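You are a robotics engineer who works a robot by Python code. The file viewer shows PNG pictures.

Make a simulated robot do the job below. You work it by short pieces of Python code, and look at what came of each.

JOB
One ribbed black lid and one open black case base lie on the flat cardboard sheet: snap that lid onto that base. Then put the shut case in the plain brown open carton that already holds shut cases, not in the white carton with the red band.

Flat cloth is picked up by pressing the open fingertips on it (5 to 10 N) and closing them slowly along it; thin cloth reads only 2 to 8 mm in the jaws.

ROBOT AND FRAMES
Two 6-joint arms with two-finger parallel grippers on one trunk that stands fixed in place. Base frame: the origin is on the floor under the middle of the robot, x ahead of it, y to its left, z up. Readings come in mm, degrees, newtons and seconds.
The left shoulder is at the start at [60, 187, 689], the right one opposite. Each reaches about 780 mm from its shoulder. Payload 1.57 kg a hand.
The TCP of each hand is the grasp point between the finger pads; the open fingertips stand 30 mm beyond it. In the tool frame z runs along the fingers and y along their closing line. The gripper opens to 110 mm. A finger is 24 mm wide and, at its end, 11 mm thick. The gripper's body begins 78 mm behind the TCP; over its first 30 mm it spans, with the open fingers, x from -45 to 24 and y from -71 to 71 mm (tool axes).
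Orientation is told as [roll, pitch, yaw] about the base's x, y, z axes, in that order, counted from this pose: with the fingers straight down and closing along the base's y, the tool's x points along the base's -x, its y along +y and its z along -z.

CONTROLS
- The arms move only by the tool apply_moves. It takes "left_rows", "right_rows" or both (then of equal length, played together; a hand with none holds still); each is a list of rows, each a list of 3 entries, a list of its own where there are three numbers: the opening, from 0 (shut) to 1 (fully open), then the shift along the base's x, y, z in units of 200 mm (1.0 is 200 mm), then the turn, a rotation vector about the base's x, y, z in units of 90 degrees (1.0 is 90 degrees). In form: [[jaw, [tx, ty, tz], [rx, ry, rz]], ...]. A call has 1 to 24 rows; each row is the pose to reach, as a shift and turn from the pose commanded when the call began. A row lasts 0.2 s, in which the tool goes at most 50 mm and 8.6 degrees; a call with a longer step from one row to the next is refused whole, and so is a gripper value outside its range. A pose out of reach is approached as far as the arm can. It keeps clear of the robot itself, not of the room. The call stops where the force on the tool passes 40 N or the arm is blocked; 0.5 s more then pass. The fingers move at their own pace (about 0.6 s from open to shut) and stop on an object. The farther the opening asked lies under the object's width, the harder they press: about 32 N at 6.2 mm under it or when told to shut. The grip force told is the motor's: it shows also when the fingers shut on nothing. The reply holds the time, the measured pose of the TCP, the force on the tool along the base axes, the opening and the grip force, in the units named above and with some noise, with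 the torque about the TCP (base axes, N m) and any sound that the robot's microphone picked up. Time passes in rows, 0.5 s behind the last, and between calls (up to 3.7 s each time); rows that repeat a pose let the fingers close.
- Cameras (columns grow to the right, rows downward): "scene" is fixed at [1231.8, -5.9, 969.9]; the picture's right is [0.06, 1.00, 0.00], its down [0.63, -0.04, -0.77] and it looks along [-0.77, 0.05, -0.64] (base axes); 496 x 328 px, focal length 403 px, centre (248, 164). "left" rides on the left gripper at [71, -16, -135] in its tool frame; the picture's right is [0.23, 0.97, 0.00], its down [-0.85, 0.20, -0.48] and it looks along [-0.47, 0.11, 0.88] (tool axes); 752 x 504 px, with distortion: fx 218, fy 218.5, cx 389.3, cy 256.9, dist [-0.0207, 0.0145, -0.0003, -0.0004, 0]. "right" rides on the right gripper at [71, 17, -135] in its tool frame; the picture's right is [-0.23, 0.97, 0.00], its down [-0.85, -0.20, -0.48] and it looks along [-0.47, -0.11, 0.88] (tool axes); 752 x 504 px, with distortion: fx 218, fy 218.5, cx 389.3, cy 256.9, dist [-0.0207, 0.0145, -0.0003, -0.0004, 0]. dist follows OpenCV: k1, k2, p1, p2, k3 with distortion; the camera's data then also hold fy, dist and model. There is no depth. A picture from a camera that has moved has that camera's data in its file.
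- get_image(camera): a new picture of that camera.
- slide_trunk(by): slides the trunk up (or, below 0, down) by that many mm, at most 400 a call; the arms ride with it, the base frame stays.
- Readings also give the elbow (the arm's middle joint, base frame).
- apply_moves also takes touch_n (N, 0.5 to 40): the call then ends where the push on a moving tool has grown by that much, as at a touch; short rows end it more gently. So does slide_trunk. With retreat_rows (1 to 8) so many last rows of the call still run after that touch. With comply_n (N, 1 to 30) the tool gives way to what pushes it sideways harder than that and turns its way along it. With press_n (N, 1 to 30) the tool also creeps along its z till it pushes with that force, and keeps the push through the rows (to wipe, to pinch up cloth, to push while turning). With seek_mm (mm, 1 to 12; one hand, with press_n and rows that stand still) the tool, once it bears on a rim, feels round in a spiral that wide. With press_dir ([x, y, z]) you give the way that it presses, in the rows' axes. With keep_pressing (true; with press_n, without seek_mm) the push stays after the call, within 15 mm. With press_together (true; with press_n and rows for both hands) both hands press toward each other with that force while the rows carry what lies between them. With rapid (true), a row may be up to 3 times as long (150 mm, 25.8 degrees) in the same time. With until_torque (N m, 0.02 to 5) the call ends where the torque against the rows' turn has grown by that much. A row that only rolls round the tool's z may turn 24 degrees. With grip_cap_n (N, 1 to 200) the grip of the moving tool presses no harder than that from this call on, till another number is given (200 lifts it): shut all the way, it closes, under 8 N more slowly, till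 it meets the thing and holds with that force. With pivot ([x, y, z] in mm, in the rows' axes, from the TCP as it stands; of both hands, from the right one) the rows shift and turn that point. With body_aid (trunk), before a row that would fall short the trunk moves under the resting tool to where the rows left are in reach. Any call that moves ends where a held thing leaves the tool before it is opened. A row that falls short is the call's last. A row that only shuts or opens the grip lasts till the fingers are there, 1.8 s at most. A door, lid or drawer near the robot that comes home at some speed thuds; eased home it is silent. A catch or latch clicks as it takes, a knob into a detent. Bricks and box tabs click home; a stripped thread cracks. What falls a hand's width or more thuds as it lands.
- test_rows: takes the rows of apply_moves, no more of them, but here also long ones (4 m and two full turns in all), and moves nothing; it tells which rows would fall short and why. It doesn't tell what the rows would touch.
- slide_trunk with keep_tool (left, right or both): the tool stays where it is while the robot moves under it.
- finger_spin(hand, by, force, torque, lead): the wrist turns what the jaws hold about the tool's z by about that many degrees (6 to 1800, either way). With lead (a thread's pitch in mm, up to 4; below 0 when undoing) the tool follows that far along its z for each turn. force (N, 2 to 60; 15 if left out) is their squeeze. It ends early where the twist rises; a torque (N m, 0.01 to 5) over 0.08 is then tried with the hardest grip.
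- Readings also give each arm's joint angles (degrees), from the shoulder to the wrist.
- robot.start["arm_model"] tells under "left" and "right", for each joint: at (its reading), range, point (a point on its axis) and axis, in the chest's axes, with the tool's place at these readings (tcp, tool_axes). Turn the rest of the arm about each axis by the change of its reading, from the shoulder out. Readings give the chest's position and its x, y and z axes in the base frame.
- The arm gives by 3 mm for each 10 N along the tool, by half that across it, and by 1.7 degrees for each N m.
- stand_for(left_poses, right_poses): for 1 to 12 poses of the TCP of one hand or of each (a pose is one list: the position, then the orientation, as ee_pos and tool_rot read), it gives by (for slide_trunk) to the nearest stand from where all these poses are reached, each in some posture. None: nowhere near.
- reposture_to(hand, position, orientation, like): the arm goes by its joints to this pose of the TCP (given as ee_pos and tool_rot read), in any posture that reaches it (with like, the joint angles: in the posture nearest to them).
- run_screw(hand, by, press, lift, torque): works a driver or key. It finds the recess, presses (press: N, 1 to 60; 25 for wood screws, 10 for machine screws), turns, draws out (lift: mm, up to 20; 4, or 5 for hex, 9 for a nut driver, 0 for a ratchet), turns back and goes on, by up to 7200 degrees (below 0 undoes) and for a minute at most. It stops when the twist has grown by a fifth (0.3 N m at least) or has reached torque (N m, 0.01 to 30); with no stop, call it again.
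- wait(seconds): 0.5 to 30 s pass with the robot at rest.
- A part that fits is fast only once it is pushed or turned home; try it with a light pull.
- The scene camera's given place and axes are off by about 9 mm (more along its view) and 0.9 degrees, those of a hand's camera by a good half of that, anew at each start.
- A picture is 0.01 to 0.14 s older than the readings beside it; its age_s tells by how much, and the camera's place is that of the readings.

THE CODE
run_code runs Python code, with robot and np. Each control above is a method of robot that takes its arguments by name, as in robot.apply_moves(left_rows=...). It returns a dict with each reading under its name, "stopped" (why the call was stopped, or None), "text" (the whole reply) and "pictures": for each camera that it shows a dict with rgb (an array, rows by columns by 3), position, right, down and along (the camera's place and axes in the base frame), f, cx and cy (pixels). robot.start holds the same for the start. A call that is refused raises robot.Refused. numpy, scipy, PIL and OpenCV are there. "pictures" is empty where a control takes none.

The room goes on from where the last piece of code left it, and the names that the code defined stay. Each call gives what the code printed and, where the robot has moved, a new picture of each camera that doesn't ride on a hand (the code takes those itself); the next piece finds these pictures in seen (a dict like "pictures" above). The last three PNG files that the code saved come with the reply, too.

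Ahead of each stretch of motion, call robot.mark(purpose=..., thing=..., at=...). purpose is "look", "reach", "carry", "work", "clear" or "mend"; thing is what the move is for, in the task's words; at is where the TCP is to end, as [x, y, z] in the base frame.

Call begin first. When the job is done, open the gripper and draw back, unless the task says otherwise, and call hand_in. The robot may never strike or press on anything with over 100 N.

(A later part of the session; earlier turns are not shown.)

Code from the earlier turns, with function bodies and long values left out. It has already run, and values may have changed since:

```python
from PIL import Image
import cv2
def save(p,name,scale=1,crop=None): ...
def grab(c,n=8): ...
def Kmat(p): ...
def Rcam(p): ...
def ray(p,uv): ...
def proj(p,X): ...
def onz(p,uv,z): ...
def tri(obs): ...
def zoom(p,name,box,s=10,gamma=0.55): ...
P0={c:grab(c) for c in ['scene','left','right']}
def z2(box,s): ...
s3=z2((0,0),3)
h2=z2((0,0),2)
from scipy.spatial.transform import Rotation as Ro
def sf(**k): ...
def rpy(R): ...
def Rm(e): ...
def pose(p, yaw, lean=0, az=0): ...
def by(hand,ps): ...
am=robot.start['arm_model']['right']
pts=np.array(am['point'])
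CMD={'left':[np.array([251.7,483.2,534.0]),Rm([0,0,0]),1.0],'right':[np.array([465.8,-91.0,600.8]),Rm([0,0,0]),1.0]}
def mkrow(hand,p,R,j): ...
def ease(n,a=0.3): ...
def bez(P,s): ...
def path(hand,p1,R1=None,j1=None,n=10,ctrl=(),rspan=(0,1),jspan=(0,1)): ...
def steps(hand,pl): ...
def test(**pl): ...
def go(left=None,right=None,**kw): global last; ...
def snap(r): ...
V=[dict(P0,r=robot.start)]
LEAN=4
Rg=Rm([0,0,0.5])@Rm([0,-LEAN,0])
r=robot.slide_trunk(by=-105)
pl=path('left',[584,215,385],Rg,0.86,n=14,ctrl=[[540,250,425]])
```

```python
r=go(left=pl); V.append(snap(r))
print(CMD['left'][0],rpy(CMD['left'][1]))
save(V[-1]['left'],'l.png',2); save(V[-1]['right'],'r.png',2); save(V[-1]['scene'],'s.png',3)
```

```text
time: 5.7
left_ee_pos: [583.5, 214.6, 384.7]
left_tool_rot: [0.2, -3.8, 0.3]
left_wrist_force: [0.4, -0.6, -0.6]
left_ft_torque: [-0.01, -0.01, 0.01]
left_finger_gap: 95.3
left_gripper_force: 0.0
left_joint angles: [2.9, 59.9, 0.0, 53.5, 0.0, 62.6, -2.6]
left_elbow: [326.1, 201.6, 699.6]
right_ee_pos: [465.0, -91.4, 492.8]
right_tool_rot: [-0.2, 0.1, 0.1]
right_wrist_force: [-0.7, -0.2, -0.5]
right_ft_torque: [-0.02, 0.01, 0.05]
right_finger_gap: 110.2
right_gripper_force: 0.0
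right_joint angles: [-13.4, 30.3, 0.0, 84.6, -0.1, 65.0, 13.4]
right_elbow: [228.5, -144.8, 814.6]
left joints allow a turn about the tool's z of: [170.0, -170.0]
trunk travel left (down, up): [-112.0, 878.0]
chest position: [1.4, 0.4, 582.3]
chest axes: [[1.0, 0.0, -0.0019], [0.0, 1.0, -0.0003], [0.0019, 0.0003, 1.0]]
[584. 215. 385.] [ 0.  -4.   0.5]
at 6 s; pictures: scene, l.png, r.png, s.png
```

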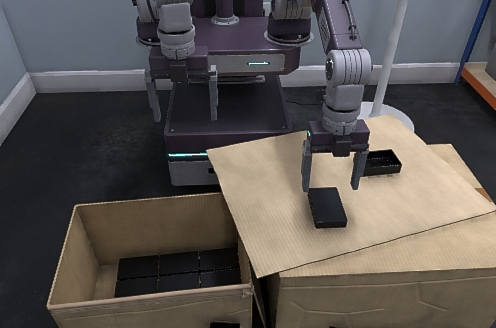

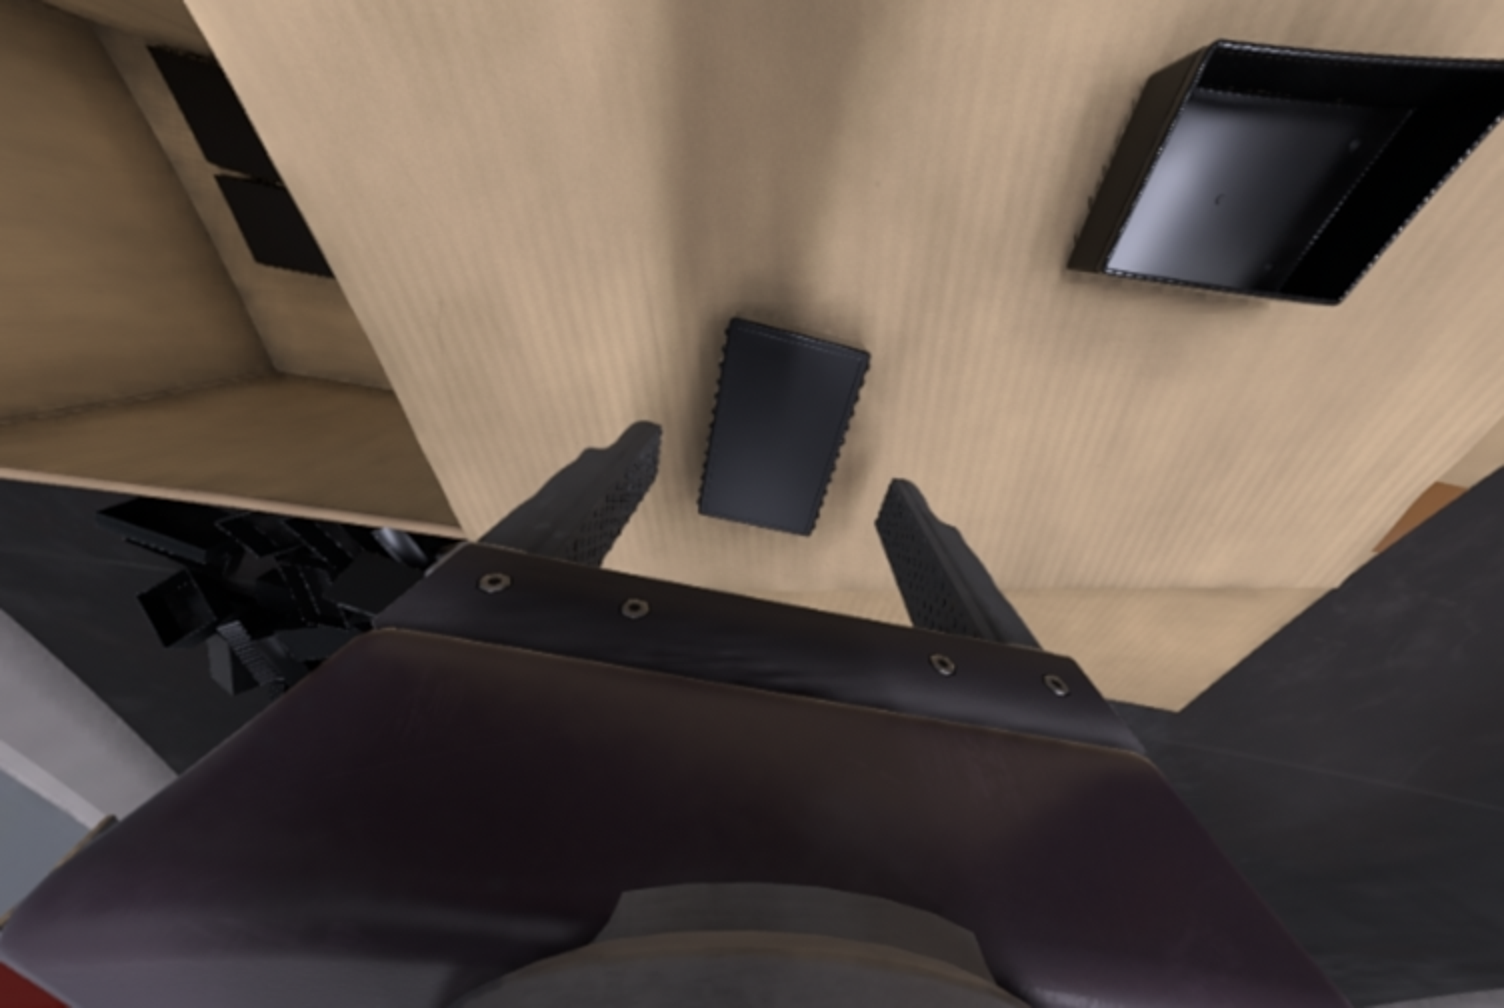

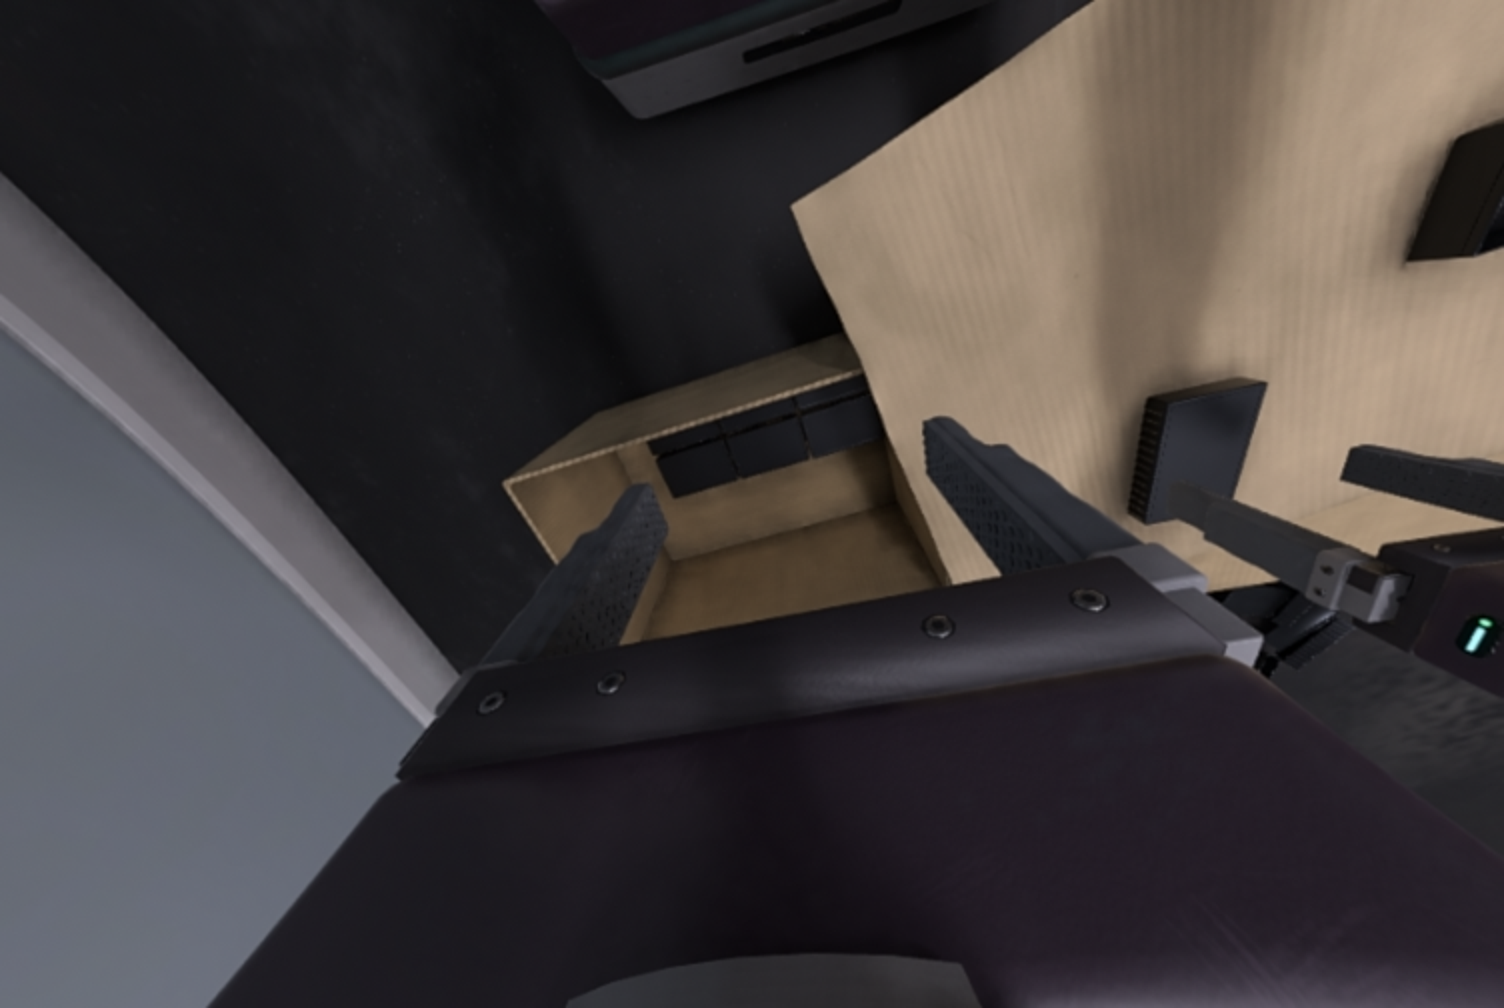

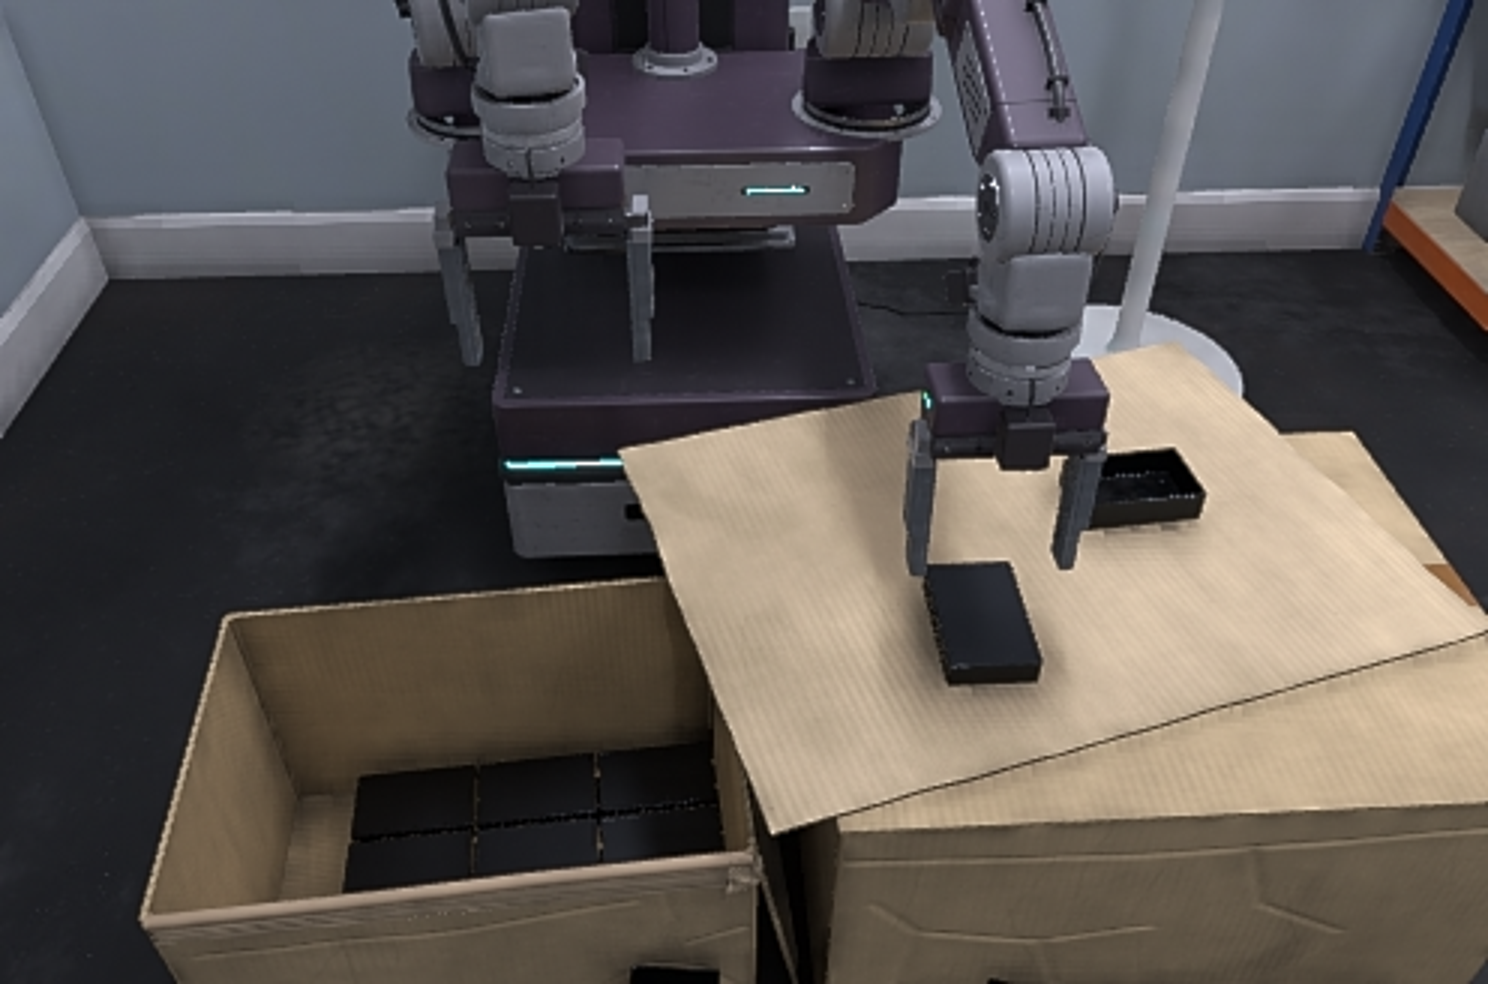

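```python
zoom(V[2]['left'],'a.png',(290,145,490,290),7)
zoom(V[2]['left'],'b.png',(520,5,752,165),6)
save(V[1]['left'],'c.png',2)
```

```text
at 6 s; pictures: a.png, b.png, c.png
```

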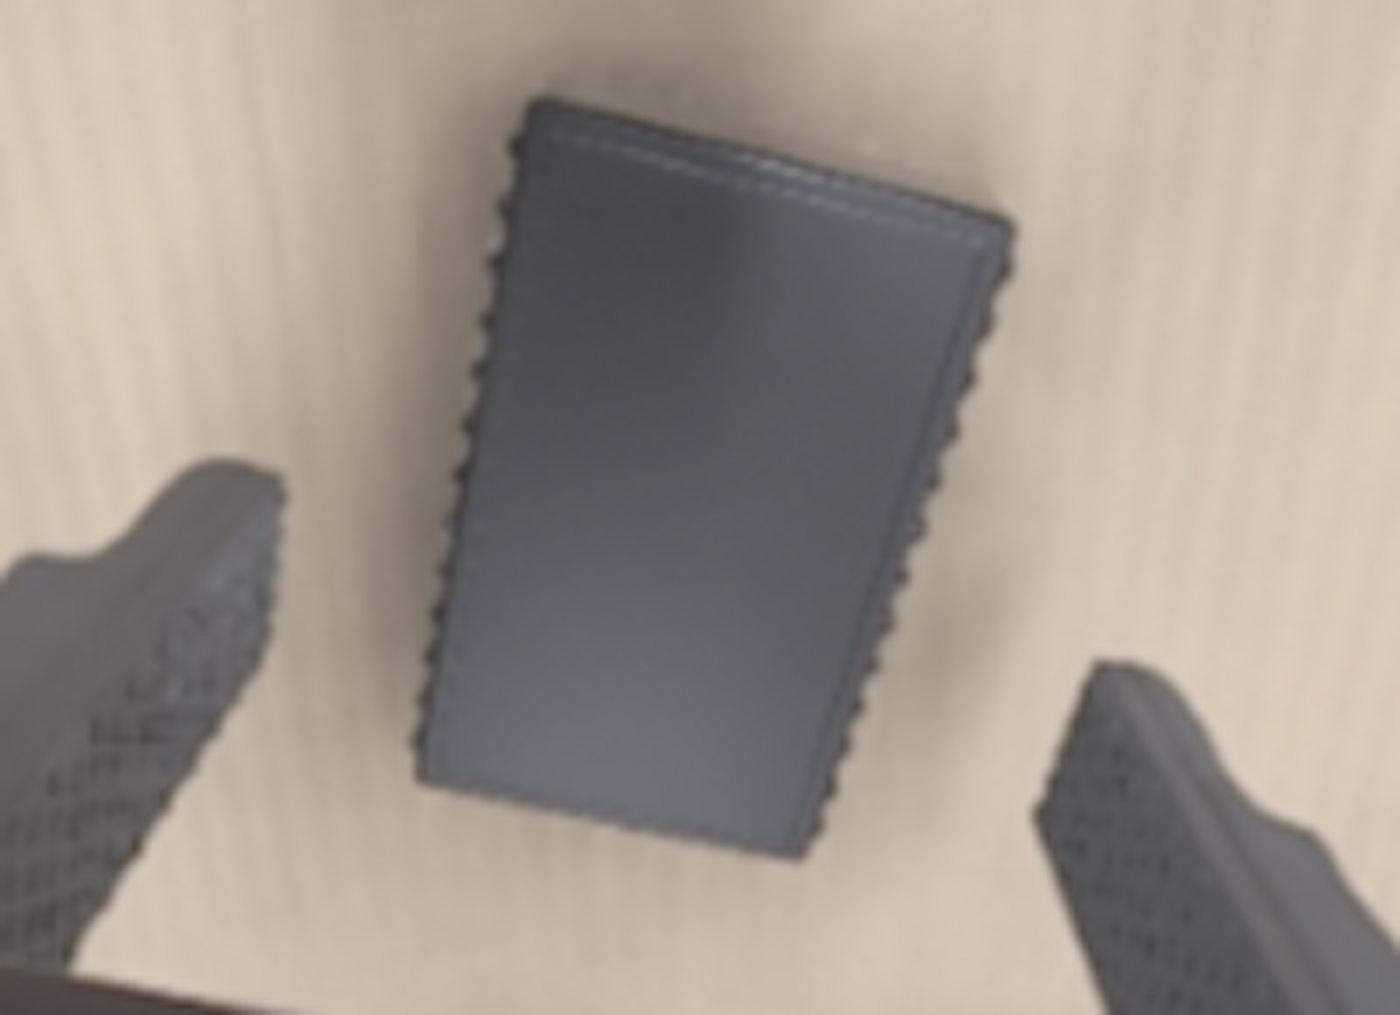

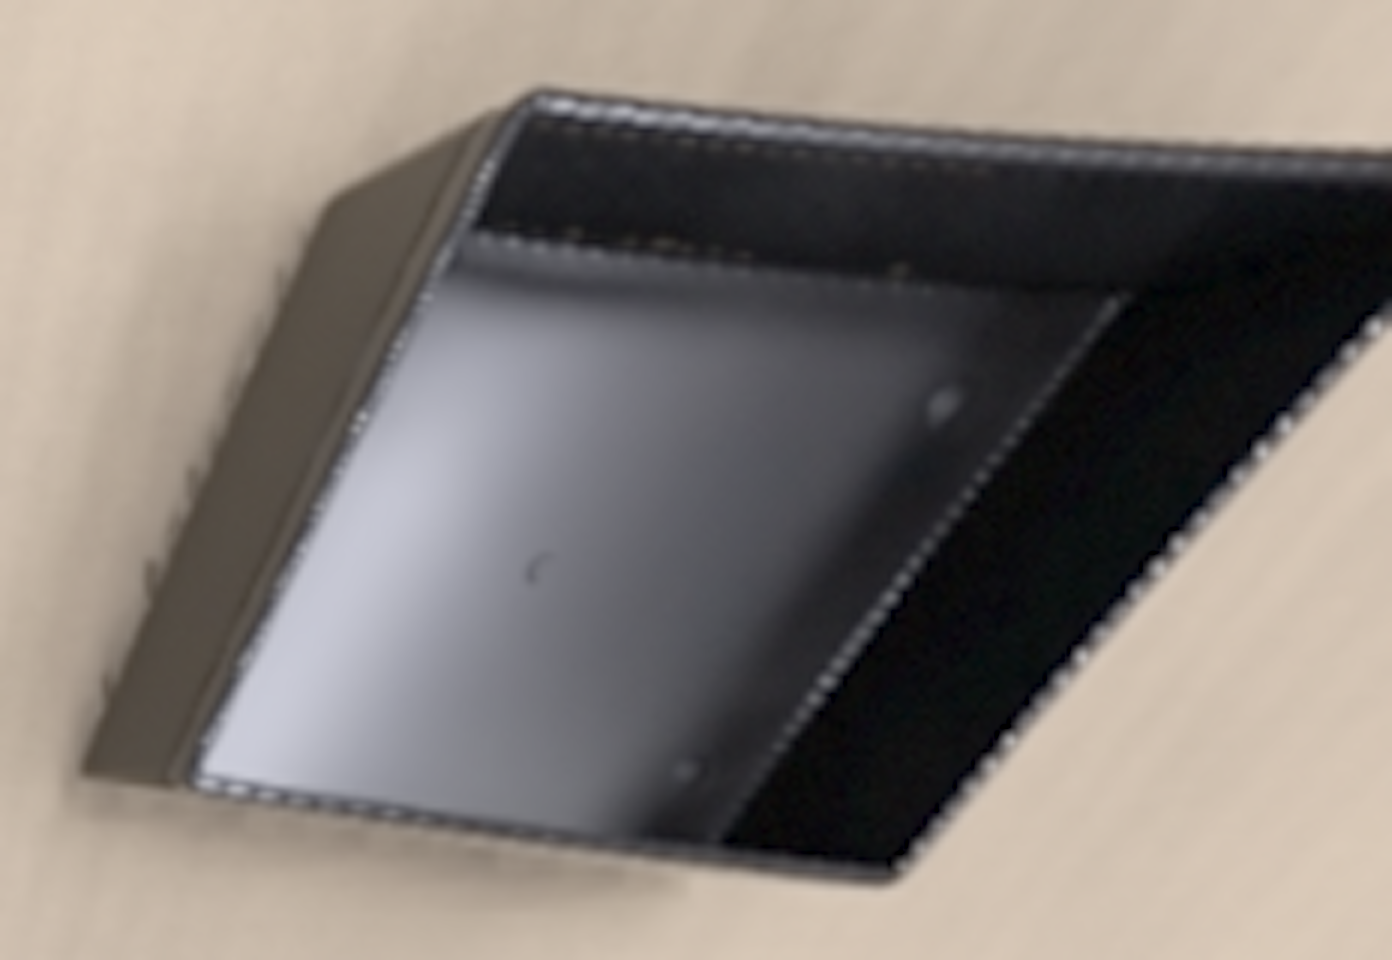

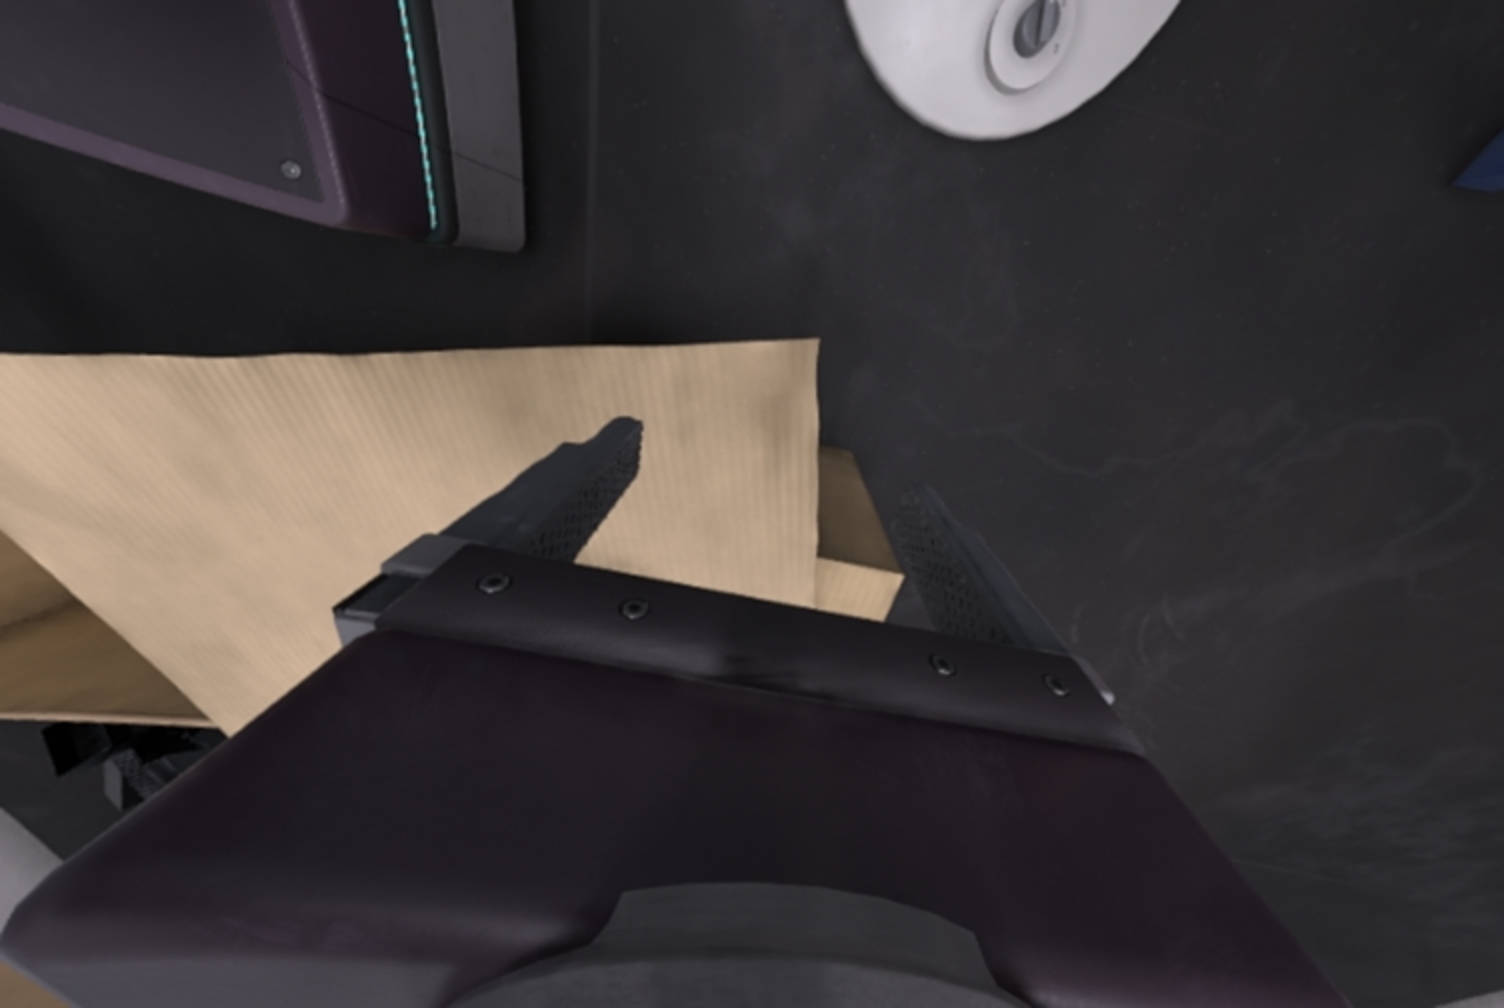

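```python
from scipy.optimize import least_squares
from scipy.ndimage import map_coordinates, gaussian_filter1d
PAR={}  # name -> [value, prior mean, prior sd]
def addp(n,v,sd,mean=None):
    v=np.atleast_1d(np.array(v,float)); PAR[n]=[v.copy(),v.copy() if mean is None else np.array(mean,float),np.broadcast_to(np.array(sd,float),v.shape).copy()]
addp('c_scene',np.zeros(6),[5,5,9,.6,.6,.6]);addp('c_left',np.zeros(6),[3,3,4,.35,.35,.35]);addp('c_right',np.zeros(6),[3,3,4,.35,.35,.35])
for c in ['scene','left','right']: addp('b_'+c,0,0.15)
addp('zs',295,20);addp('lid',[590,215,0.5],20);addp('lidD',[104,66,20],10);addp('base',[447.5,373.7,95.3],20);addp('baseD',[103,65,24],10);addp('lip',[1.5,3.5],[1,2])
def val(): return {k:v[0] for k,v in PAR.items()}
def toolpose(T,i,h):
    r=V[i]['r']; p=np.array(r[h+'_ee_pos'],float); R=Rm(r[h+'_tool_rot'])
    d=T.get('v%d%s'%(i,h),np.zeros(6))
    return p+d[:3],Ro.from_rotvec(d[3:],degrees=True).as_matrix()@R,p,R
def cam(T,i,c):
    p=V[i][c]
    if 'R' not in p: p['R']=Rcam(p)
    R=p['R'];o=np.array(p['position'],float)
    d=T['c_'+c]; o=o+d[:3]@R; R=Ro.from_rotvec(d[3:],degrees=True).as_matrix().T@R
    if c!='scene':
        p1,R1,p0,R0=toolpose(T,i,c); D=R1@R0.T
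        o=p1+D@(o-p0); R=R@D.T
    q={k:p[k] for k in ('f','cx','cy','fy','dist','rgbf','rgb') if k in p}
    q.update(position=o,right=R[0],down=R[1],along=R[2],R=R); return q
def fproj(q,X):
    Xc=(np.reshape(X,(-1,3))-q['position'])@q['R'].T; x=Xc[:,0]/Xc[:,2];y=Xc[:,1]/Xc[:,2]
    if 'dist' in q:
        k1,k2,p1,p2,k3=q['dist'];r2=x*x+y*y;f=1+k1*r2+k2*r2*r2
        x,y=x*f+2*p1*x*y+p2*(r2+2*x*x),y*f+p1*(r2+2*y*y)+2*p2*x*y
    return np.c_[q['f']*x+q['cx'],q.get('fy',q['f'])*y+q['cy']]
def boxes(T,name,i):
    # origin (bottom centre), R, dims
    if name=='lid': return np.r_[T['lid'][:2],T['zs']],Rm([0,0,T['lid'][2]]),T['lidD']
    if name=='base': return np.r_[T['base'][:2],T['zs']],Rm([0,0,T['base'][2]]),T['baseD']
    if name=='lip': return np.r_[T['base'][:2],T['zs']],Rm([0,0,T['base'][2]]),T['baseD']+np.array([-2*T['lip'][0],-2*T['lip'][0],T['lip'][1]])
    if name.startswith('held'):
        p,R,_,_=toolpose(T,i,'left'); g=T[name]
        return p+R@g[:3],R@Rm(g[3:]),T['lidD']
def bpts(b,U): return b[0]+(np.reshape(U,(-1,3))*b[2])@b[1].T
def sil_edges(b,o):
    u=((o-b[0])@b[1])/b[2]; lo=np.array([-.5,-.5,0]);hi=np.array([.5,.5,1]); out=[]
    for ax in range(3):
        a,c=[k for k in range(3) if k!=ax]
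        for sa in (0,1):
            for sc in (0,1):
                va=u[a]>hi[a] if sa else u[a]<lo[a]; vc=u[c]>hi[c] if sc else u[c]<lo[c]
                if va!=vc:
                    A=lo.copy();A[a]=(lo,hi)[sa][a];A[c]=(lo,hi)[sc][c];B=A.copy();B[ax]=hi[ax];out.append((A,B))
    return out
CORN=np.array([[x,y,z] for x in(-.5,.5) for y in(-.5,.5) for z in (0,1)])
def inhull(q,b,uv,m=0):
    h=cv2.convexHull(np.vstack([fproj(q,bpts(b,np.linspace(A,B,6))) for A,B in sil_edges(b,q['position'])]).astype(np.float32))
    return np.array([cv2.pointPolygonTest(h,(float(a),float(c)),True)>-m for a,c in uv])
def find(T,i,c,name,rng=4,occl=(),bright=75,dark=75):
    q=cam(T,i,c);b=boxes(T,name,i);G=q['rgbf'][...,0];H,W=G.shape
    cen=fproj(q,bpts(b,[0,0,.5]))[0];U=[];P=[];N=[]
    for A,B in sil_edges(b,q['position']):
        e=fproj(q,bpts(b,[A,B]));Lp=np.linalg.norm(e[0]-e[1])
        if Lp<5: continue
        ts=np.linspace(2/Lp,1-2/Lp,max(2,min(50,int(Lp/1.3))));us=A+ts[:,None]*(B-A)
        uv=fproj(q,bpts(b,us));tg=fproj(q,bpts(b,us+1e-3*(B-A)))-uv;tg/=np.linalg.norm(tg,axis=1,keepdims=True)
        n=np.c_[tg[:,1],-tg[:,0]];n*=np.sign(((uv-cen)*n).sum(1))[:,None]
        ok=(uv[:,0]>5)&(uv[:,0]<W-5)&(uv[:,1]>5)&(uv[:,1]<H-5)
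        for on,m in occl: ok&=~inhull(q,boxes(T,on,i),uv,m)
        s=np.arange(-rng-3,rng+3.01,.1)
        for k in np.where(ok)[0]:
            xy=uv[k]+s[:,None]*n[k];g=map_coordinates(G,[xy[:,1]-.5,xy[:,0]-.5],order=1,mode='nearest')
            dg=gaussian_filter1d(g,6,order=1);j=30+np.argmax(dg[30:-30])
            if j<=30 or j>=len(s)-31: continue
            if g[j+20]<bright or g[j-18]>dark or g[j+20]-g[j-18]<35: continue
            U.append(us[k]);P.append(xy[j]);N.append(n[k])
    return dict(i=i,c=c,name=name,U=np.array(U).reshape(-1,3),P=np.array(P).reshape(-1,2),N=np.array(N).reshape(-1,2))
PTS=[] # (i,c,func(T)->X,uv,sd)
def eres(T,e):
    q=cam(T,e['i'],e['c']);return ((fproj(q,bpts(boxes(T,e['name'],e['i']),e['U']))-e['P'])*e['N']).sum(1)+T['b_'+e['c']]
def solve(E,show=True):
    keys=list(PAR);sz=np.cumsum([0]+[len(PAR[k][0]) for k in keys])
    un=lambda x:{k:x[sz[j]:sz[j+1]] for j,k in enumerate(keys)}
    mu=np.concatenate([PAR[k][1] for k in keys]);sd=np.concatenate([PAR[k][2] for k in keys])
    rob=lambda r:np.sign(r)*np.sqrt(2*(np.sqrt(1+r*r)-1))
    def f(x):
        T=un(x);R=[(x-mu)/sd]
        for e in E:
            if len(e['U']): R.append(rob(eres(T,e)/0.3)*0.4)
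        for i,c,fn,uv,s in PTS: R.append(rob((fproj(cam(T,i,c),fn(T))[0]-uv)/s))
        return np.concatenate(R)
    o=least_squares(f,np.concatenate([PAR[k][0] for k in keys]),x_scale='jac',max_nfev=15)
    T=un(o.x);er=un(np.sqrt(np.diag(np.linalg.inv(o.jac.T@o.jac))))
    for k in keys: PAR[k][0]=T[k]
    if show:
        for k in keys: print(k,T[k],'+-',er[k])
        for e in E:
            if len(e['U']): print(e['i'],e['c'],e['name'],len(e['U']),round(float(np.median(np.abs(eres(T,e)))),2),end=' | ')
        print()
        for i,c,fn,uv,s in PTS: print(i,c,fproj(cam(T,i,c),fn(T))[0]-uv,end=' | ')
        print()
    return T
for i in range(3):
    for h in ('left','right'): addp('v%d%s'%(i,h),np.zeros(6),[.3,.3,.3,.08,.08,.08])
def freept(n,X,obs,sd=.6):
    addp(n,X,100)
    for i,c,uv in obs: PTS.append((i,c,(lambda T,n=n:T[n]),np.array(uv),sd))
freept('shA',[354,-60,290],[(0,'scene',s3(619,452)),(0,'right',h2(788,223)),(0,'left',h2(92,340)),(2,'right',h2(791,207))])
freept('shB',[761,46,290],[(0,'scene',s3(773,833)),(0,'right',h2(942,575))])
freept('shC',[206,498,300],[(0,'scene',s3(1175,341)),(0,'left',h2(809,323)),(1,'left',h2(819,338))])
freept('bxC',[300,580,290],[(0,'scene',s3(1355,432)),(0,'left',h2(878,513)),(1,'left',h2(904,575))])
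freept('ca1',[503,-380,250],[(0,'scene',(40+212/6,180+152/6)),(0,'right',(265+67/6,150+438/6)),(2,'right',h2(505,484))])
freept('ca2',[780,-362,245],[(0,'scene',(40+45/6,180+765/6)),(0,'right',(265+370/6,150+950/6))],1)
freept('cs1',[569,-200,42],[(0,'scene',(40+711/6,180+575/6)),(0,'right',(265+603/6,150+346/6)),(2,'right',h2(726,437))])
freept('cs2',[561,-91,42],[(0,'scene',(40+958/6,180+549/6)),(0,'right',(265+798/6,150+286/6)),(2,'right',h2(802,414))])
a_=z2((290,145),7)
addp('tip',[11,29.5,0],[1.5,.7,.5])
def tipf(i,h,sx,sy):
    def fn(T):
        p,R,_,_=toolpose(T,i,h); return p+R@np.array([sx*T['tip'][0],sy*(V[i]['r'][h+'_finger_gap']/2+T['tip'][2]),-T['tip'][1]])
    return fn
for sx,sy,uv in [(-1,-1,a_(287,478)),(1,-1,a_(268,655)),(-1,1,a_(1096,660)),(1,1,a_(1032,817))]:
    PTS.append((2,'left',tipf(2,'left',sx,sy),np.array(uv),.6)); print(fproj(cam(val(),2,'left'),PTS[-1][2](val())),uv)
for sx,sy,uv in [(-1,1,(265+1180/6,150+365/6)),(1,1,(265+1190/6,150+522/6))]:
    PTS.append((0,'right',tipf(0,'right',sx,sy),np.array(uv),.6)); print(fproj(cam(val(),0,'right'),PTS[-1][2](val())),uv)
VIEWS=[(0,'scene','lid',()),(0,'right','lid',()),(1,'right','lid',()),(2,'left','lid',())]
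for i,c in [(0,'scene'),(0,'right'),(1,'right'),(2,'left'),(0,'left')]:
    VIEWS+=[(i,c,'base',[('lip',0)]),(i,c,'lip',[('base',0)])]
for rng in (9,4,2):
    E=[find(val(),i,c,n,rng,oc) for i,c,n,oc in VIEWS]; T=solve(E,rng==2)
def overlay(T,i,c,names,box,s,fn,E=()):
    q=cam(T,i,c);a=zoom(q,None,box,s).copy()
    for n in names:
        b=boxes(T,n,i)
        for A in CORN:
            for B in CORN:
                if (A!=B).sum()==1 and tuple(A)<tuple(B):
                    uv=(fproj(q,bpts(b,np.linspace(A,B,12)))-box[:2])*s
                    cv2.polylines(a,[np.round(uv).astype(np.int32)],False,(0,255,0) if n!='lip' else (0,200,255),1)
    for e in E:
        if e['i']==i and e['c']==c:
            for p in e['P']: cv2.circle(a,tuple(int(v) for v in np.round((p-box[:2])*s)),2,(255,0,0),-1)
    Image.fromarray(a).save(fn)
overlay(T,2,'left',['lid'],(290,145,490,290),6,'a.png',E);overlay(T,2,'left',['base','lip'],(520,5,752,165),6,'b.png',E);overlay(T,0,'scene',['lid','base','lip'],(295,135,415,240),9,'c.png',E)
```

```text
[[333.37 211.94]] (331.0, 213.28571428571428)
[[330.49 237.33]] (328.2857142857143, 238.57142857142856)
[[448.9  237.57]] (446.57142857142856, 239.28571428571428)
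[[439.99 260.19]] (437.42857142857144, 261.7142857142857)
[[454.03 211.53]] (461.66666666666663, 210.83333333333334)
[[456.53 237.34]] (463.33333333333337, 237.0)
c_scene [ 5.41  1.92 25.27 -0.44 -0.04 -0.33] +- [2.58 3.49 2.77 0.21 0.16 0.15]
c_left [ 3.32 -1.06 -1.16 -0.01 -0.41  0.06] +- [0.47 0.7  1.67 0.18 0.12 0.12]
c_right [-4.58  1.23  1.85  0.38 -0.13  0.13] +- [0.58 0.65 1.9  0.11 0.14 0.1 ]
b_scene [-0.09] +- [0.07]
b_left [-0.15] +- [0.11]
b_right [-0.02] +- [0.08]
zs [286.25] +- [1.7]
lid [592.01 215.11  -0.32] +- [0.93 0.42 0.17]
lidD [105.38  67.71  20.32] +- [0.47 0.38 0.45]
base [448.93 372.69  95.31] +- [0.93 0.63 0.13]
baseD [98.81 62.91 29.08] +- [0.4  0.22 0.34]
lip [1.5 3.5] +- [1. 2.]
v0left [-0.07 -0.06 -0.08 -0.01  0.03  0.04] +- [0.29 0.29 0.3  0.07 0.07 0.07]
v0right [ 0.08 -0.01  0.02 -0.01 -0.06  0.04] +- [0.28 0.28 0.29 0.06 0.06 0.06]
v1left [ 0.01  0.09  0.04  0.02 -0.01  0.01] +- [0.29 0.29 0.3  0.08 0.08 0.08]
v1right [ 0.04 -0.02  0.    0.04  0.06 -0.04] +- [0.28 0.28 0.29 0.06 0.07 0.06]
v2left [ 0.01 -0.    0.05 -0.02 -0.04 -0.08] +- [0.28 0.29 0.29 0.08 0.08 0.07]
v2right [-0.06 -0.02 -0.   -0.02  0.02 -0.01] +- [0.29 0.29 0.3  0.07 0.07 0.08]
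shA [354.7  -61.52 283.3 ] +- [1.09 0.89 2.41]
shB [761.28  46.85 285.88] +- [1.68 1.19 2.36]
shC [204.88 498.41 286.34] +- [1.03 0.85 2.89]
bxC [359.31 611.71 282.97] +- [1.54 1.21 2.42]
ca1 [ 502.24 -379.79  241.89] +- [1.49 2.45 3.07]
ca2 [ 776.55 -358.52  241.49] +- [2.56 2.79 3.8 ]
cs1 [ 567.75 -199.42   29.98] +- [1.75 1.92 3.96]
cs2 [560.17 -89.05  30.58] +- [1.67 1.71 3.83]
tip [11.03 29.35  0.13] +- [0.25 0.68 0.41]
0 scene lid 106 0.12 | 0 right lid 141 0.18 | 1 right lid 178 0.25 | 2 left lid 147 0.33 | 0 scene base 97 0.18 | 0 right base 201 0.12 | 1 right base 82 0.38 | 2 left base 199 0.18 | 0 left base 39 0.14 | 
0 scene [-0.07 -0.01] | 0 right [-0.52 -0.04] | 0 left [0.05 0.44] | 2 right [ 0.12 -0.23] | 0 scene [-0.15  0.04] | 0 right [ 0.19 -0.05] | 0 scene [0.71 0.09] | 0 left [-0.47 -0.25] | 1 left [0.12 0.06] | 0 scene [-0.8   0.21] | 0 left [-0.14 -0.02] | 1 left [0.46 0.21] | 0 scene [-0.13 -0.09] | 0 right [0.02 0.08] | 2 right [ 0.09 -0.1 ] | 0 scene [0.1  0.04] | 0 right [-0.15  0.06] | 0 scene [0.1  0.01] | 0 right [0.19 0.11] | 2 right [-0.28 -0.06] | 0 scene [ 0.41 -0.02] | 0 right [0.21 0.03] | 2 right [-0.91  0.08] | 2 left [-0.08  0.39] | 2 left [0.03 0.29] | 2 left [-0.19 -0.39] | 2 left [ 0.27 -0.27] | 0 right [-0.31 -0.13] | 0 right [ 0.27 -0.03] |
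at 6 s; pictures: a.png, b.png, c.png
```

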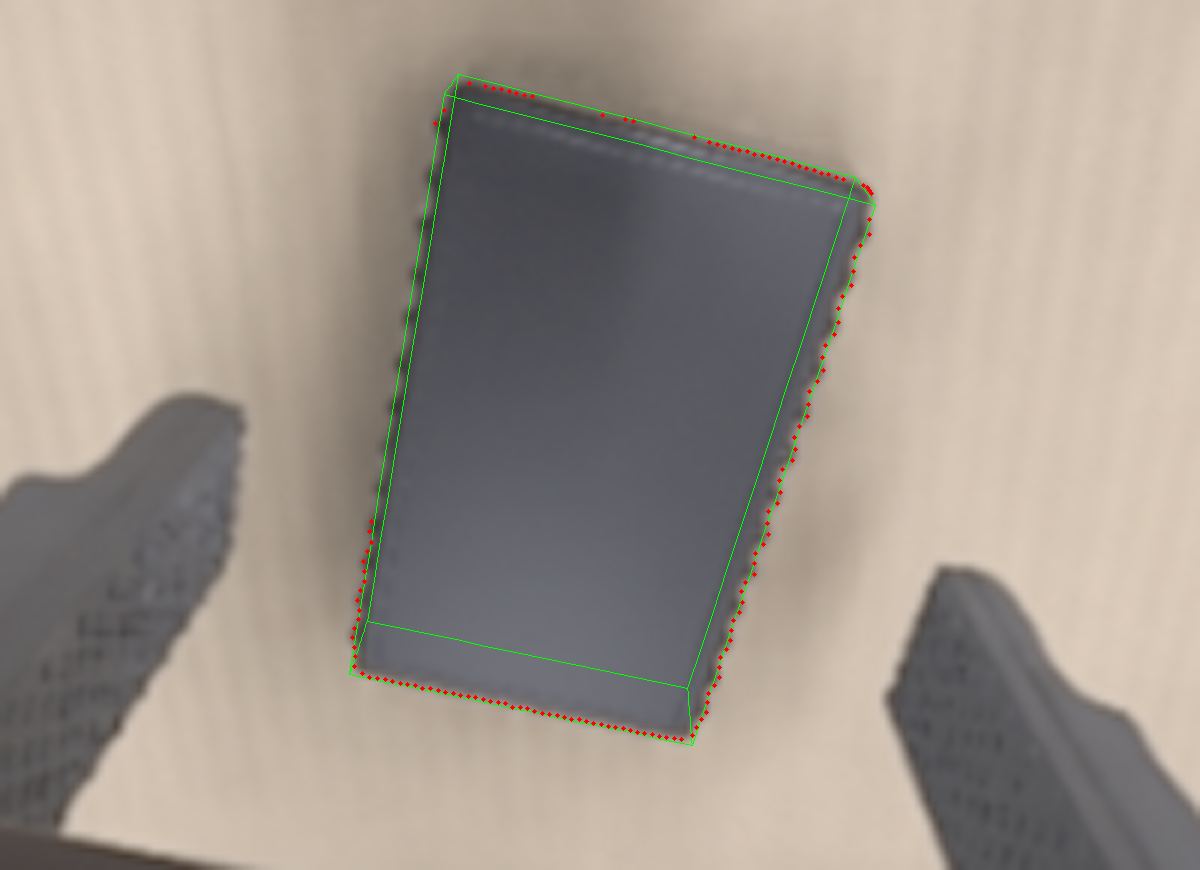

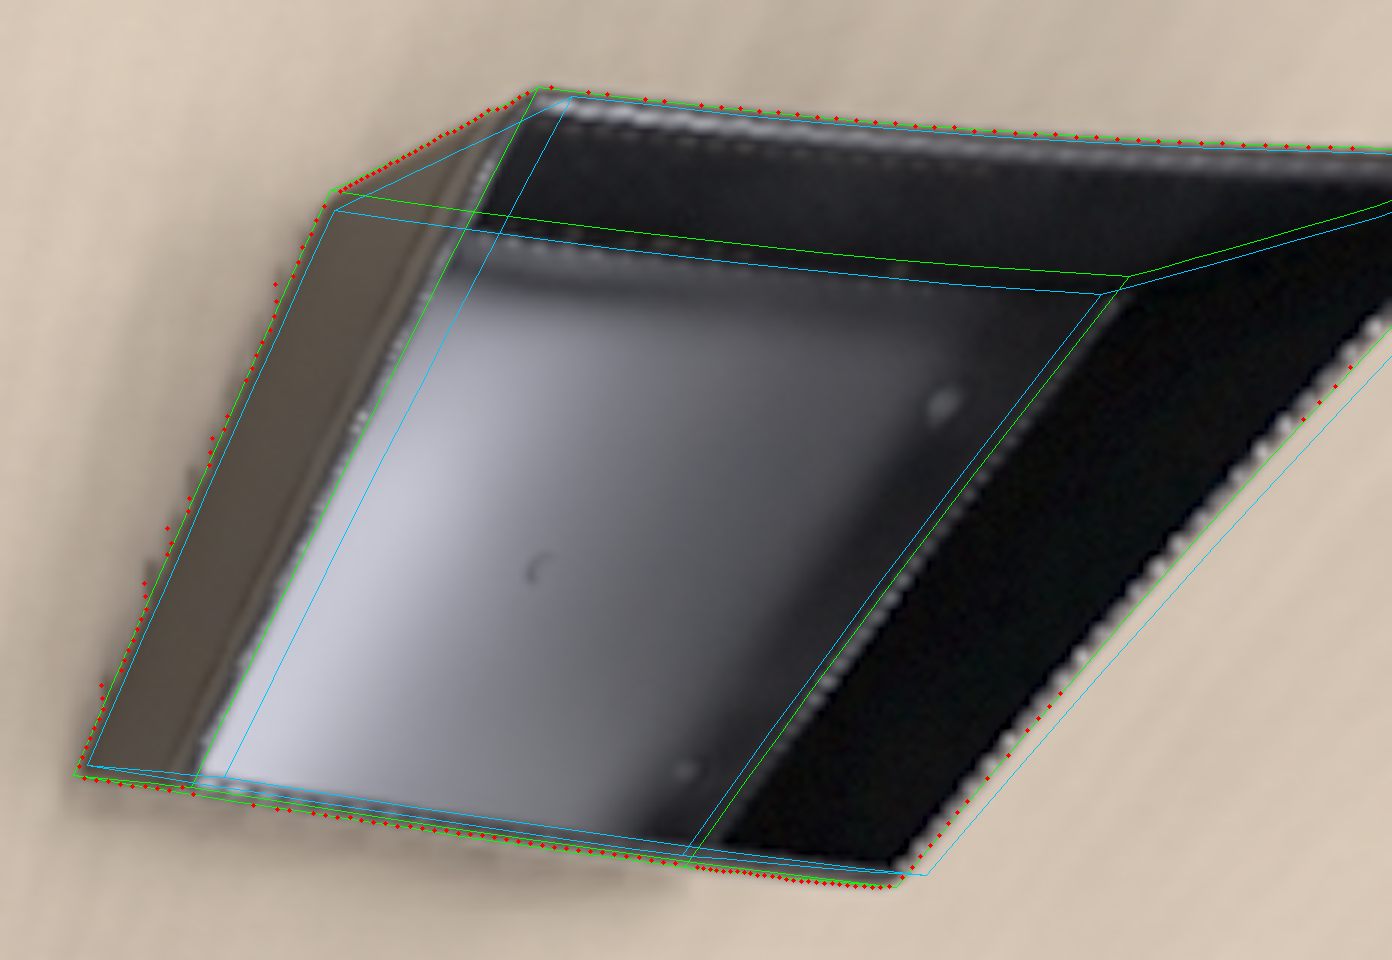

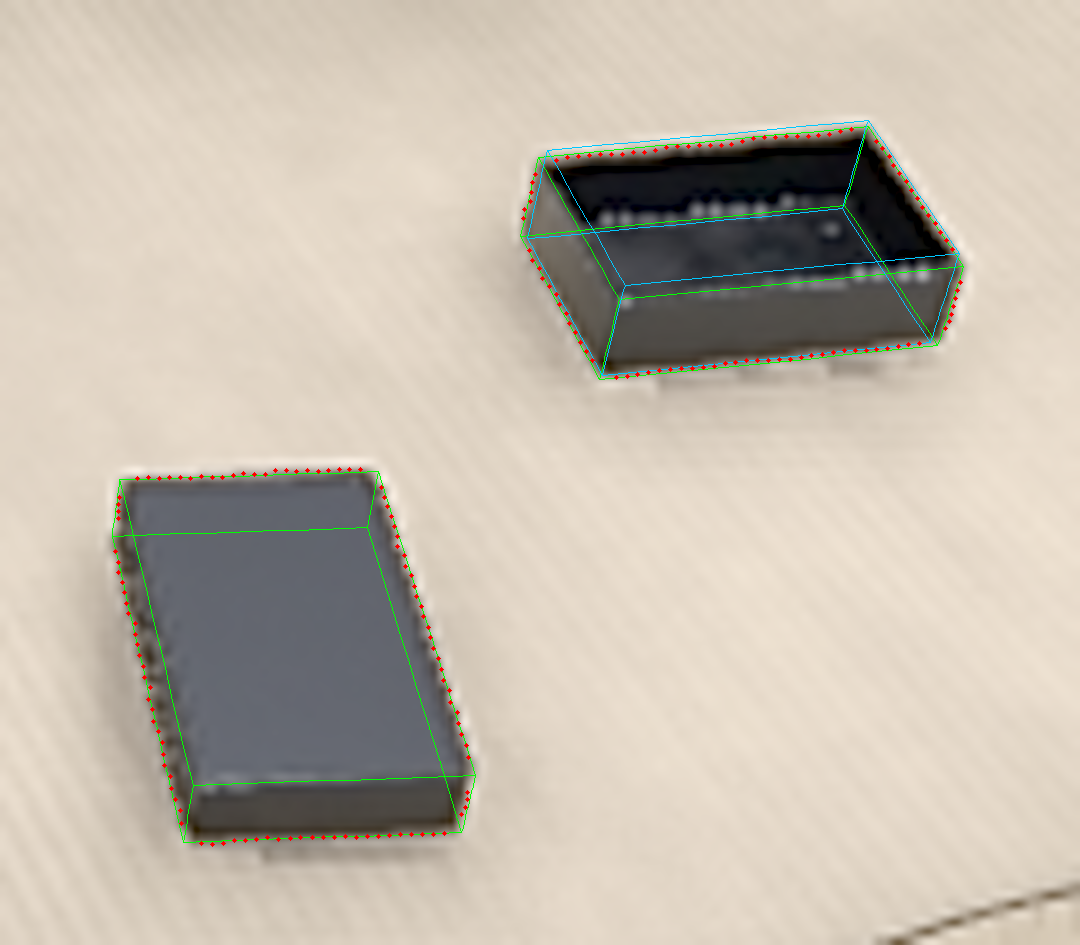

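```python
for c in ['scene','left','right']: addp('f_'+c,0,0.004 if c!='scene' else 0.01)
_cam0=cam
def cam(T,i,c):
    q=_cam0(T,i,c); k=1+T['f_'+c][0]; q['f']=q['f']*k
    if 'fy' in q: q['fy']=q['fy']*k
    return q
PAR.pop('lip')
VIEWS=[(0,'scene','lid',()),(0,'right','lid',()),(1,'right','lid',()),(2,'left','lid',())]+[(i,c,'base',()) for i,c in [(0,'scene'),(0,'right'),(1,'right'),(2,'left'),(0,'left')]]
for c in ['scene','left','right']: PAR['b_'+c][2][:]=0.3
for rng in (2,2):
    E=[find(val(),i,c,n,rng,oc,bright=55) for i,c,n,oc in VIEWS]; T=solve(E,False)
T=solve(E); print([T['f_'+c]*100 for c in ['scene','left','right']])
zoom(V[1]['right'],'a.png',(690,45,752,145),10);overlay(T,1,'right',['lid'],(550,175,650,275),10,'b.png',E)
```

```text
c_scene [ 3.42  2.34 12.89 -0.44  0.07 -0.4 ] +- [2.71 3.55 6.48 0.21 0.16 0.16]
c_left [ 2.88 -0.99  0.01  0.02 -0.29  0.04] +- [0.52 0.69 1.74 0.17 0.14 0.12]
c_right [-4.66  0.98  1.07  0.28 -0.09  0.06] +- [0.58 0.65 1.96 0.12 0.14 0.11]
b_scene [-0.12] +- [0.09]
b_left [-0.32] +- [0.17]
b_right [-0.05] +- [0.12]
zs [286.09] +- [1.72]
lid [592.27 215.2   -0.23] +- [0.93 0.42 0.17]
lidD [105.98  68.27  19.83] +- [0.59 0.47 0.46]
base [448.65 373.05  95.39] +- [0.93 0.65 0.13]
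baseD [99.57 63.   28.72] +- [0.49 0.32 0.4 ]
v0left [-0.04 -0.09 -0.07 -0.02  0.02  0.03] +- [0.29 0.29 0.3  0.07 0.07 0.07]
v0right [ 0.01 -0.02  0.06  0.02 -0.03  0.03] +- [0.28 0.28 0.29 0.06 0.06 0.06]
v1left [-0.01  0.09  0.03  0.02 -0.    0.01] +- [0.29 0.29 0.3  0.08 0.08 0.08]
v1right [ 0.08  0.01 -0.04 -0.    0.02 -0.02] +- [0.28 0.28 0.29 0.06 0.07 0.06]
v2left [ 0.03 -0.01  0.04 -0.01 -0.03 -0.07] +- [0.29 0.29 0.29 0.08 0.08 0.07]
v2right [-0.06  0.   -0.01 -0.01  0.02 -0.01] +- [0.29 0.29 0.3  0.07 0.07 0.08]
shA [355.11 -61.65 282.82] +- [1.11 0.9  2.48]
shB [762.06  46.84 285.09] +- [1.7  1.18 2.39]
shC [204.52 498.49 285.92] +- [1.04 0.86 2.9 ]
bxC [359.02 612.29 283.06] +- [1.55 1.23 2.4 ]
ca1 [ 503.27 -379.36  241.84] +- [1.65 2.5  3.14]
ca2 [ 777.96 -359.13  240.74] +- [2.67 2.86 3.85]
cs1 [ 568.7  -198.79   30.89] +- [1.89 1.95 4.02]
cs2 [561.03 -88.73  31.42] +- [1.78 1.7  3.88]
tip [11.04 29.38  0.16] +- [0.24 0.68 0.41]
f_scene [0.01] +- [0.01]
f_left [-0.01] +- [0.]
f_right [0.] +- [0.]
0 scene lid 106 0.15 | 0 right lid 141 0.16 | 1 right lid 180 0.26 | 2 left lid 189 0.27 | 0 scene base 97 0.17 | 0 right base 199 0.13 | 1 right base 85 0.5 | 2 left base 215 0.21 | 0 left base 38 0.08 | 
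0 scene [-0.17  0.01] | 0 right [-0.52 -0.09] | 0 left [0.04 0.5 ] | 2 right [ 0.15 -0.23] | 0 scene [-0.01  0.  ] | 0 right [ 0.02 -0.  ] | 0 scene [0.85 0.08] | 0 left [-0.53 -0.15] | 1 left [ 0.13 -0.01] | 0 scene [-0.58  0.18] | 0 left [-0.2 -0. ] | 1 left [0.47 0.17] | 0 scene [-0.16 -0.11] | 0 right [-0.01  0.1 ] | 2 right [ 0.14 -0.13] | 0 scene [0.29 0.12] | 0 right [-0.47  0.18] | 0 scene [-0.01 -0.  ] | 0 right [0.24 0.11] | 2 right [-0.19 -0.09] | 0 scene [ 0.29 -0.02] | 0 right [0.28 0.04] | 2 right [-0.79  0.05] | 2 left [-0.06  0.32] | 2 left [0.03 0.27] | 2 left [-0.12 -0.36] | 2 left [ 0.3  -0.24] | 0 right [-0.36 -0.06] | 0 right [ 0.18 -0.  ] | 
[array([1.24]), array([-0.63]), array([0.34])]
at 6 s; pictures: a.png, b.png
```

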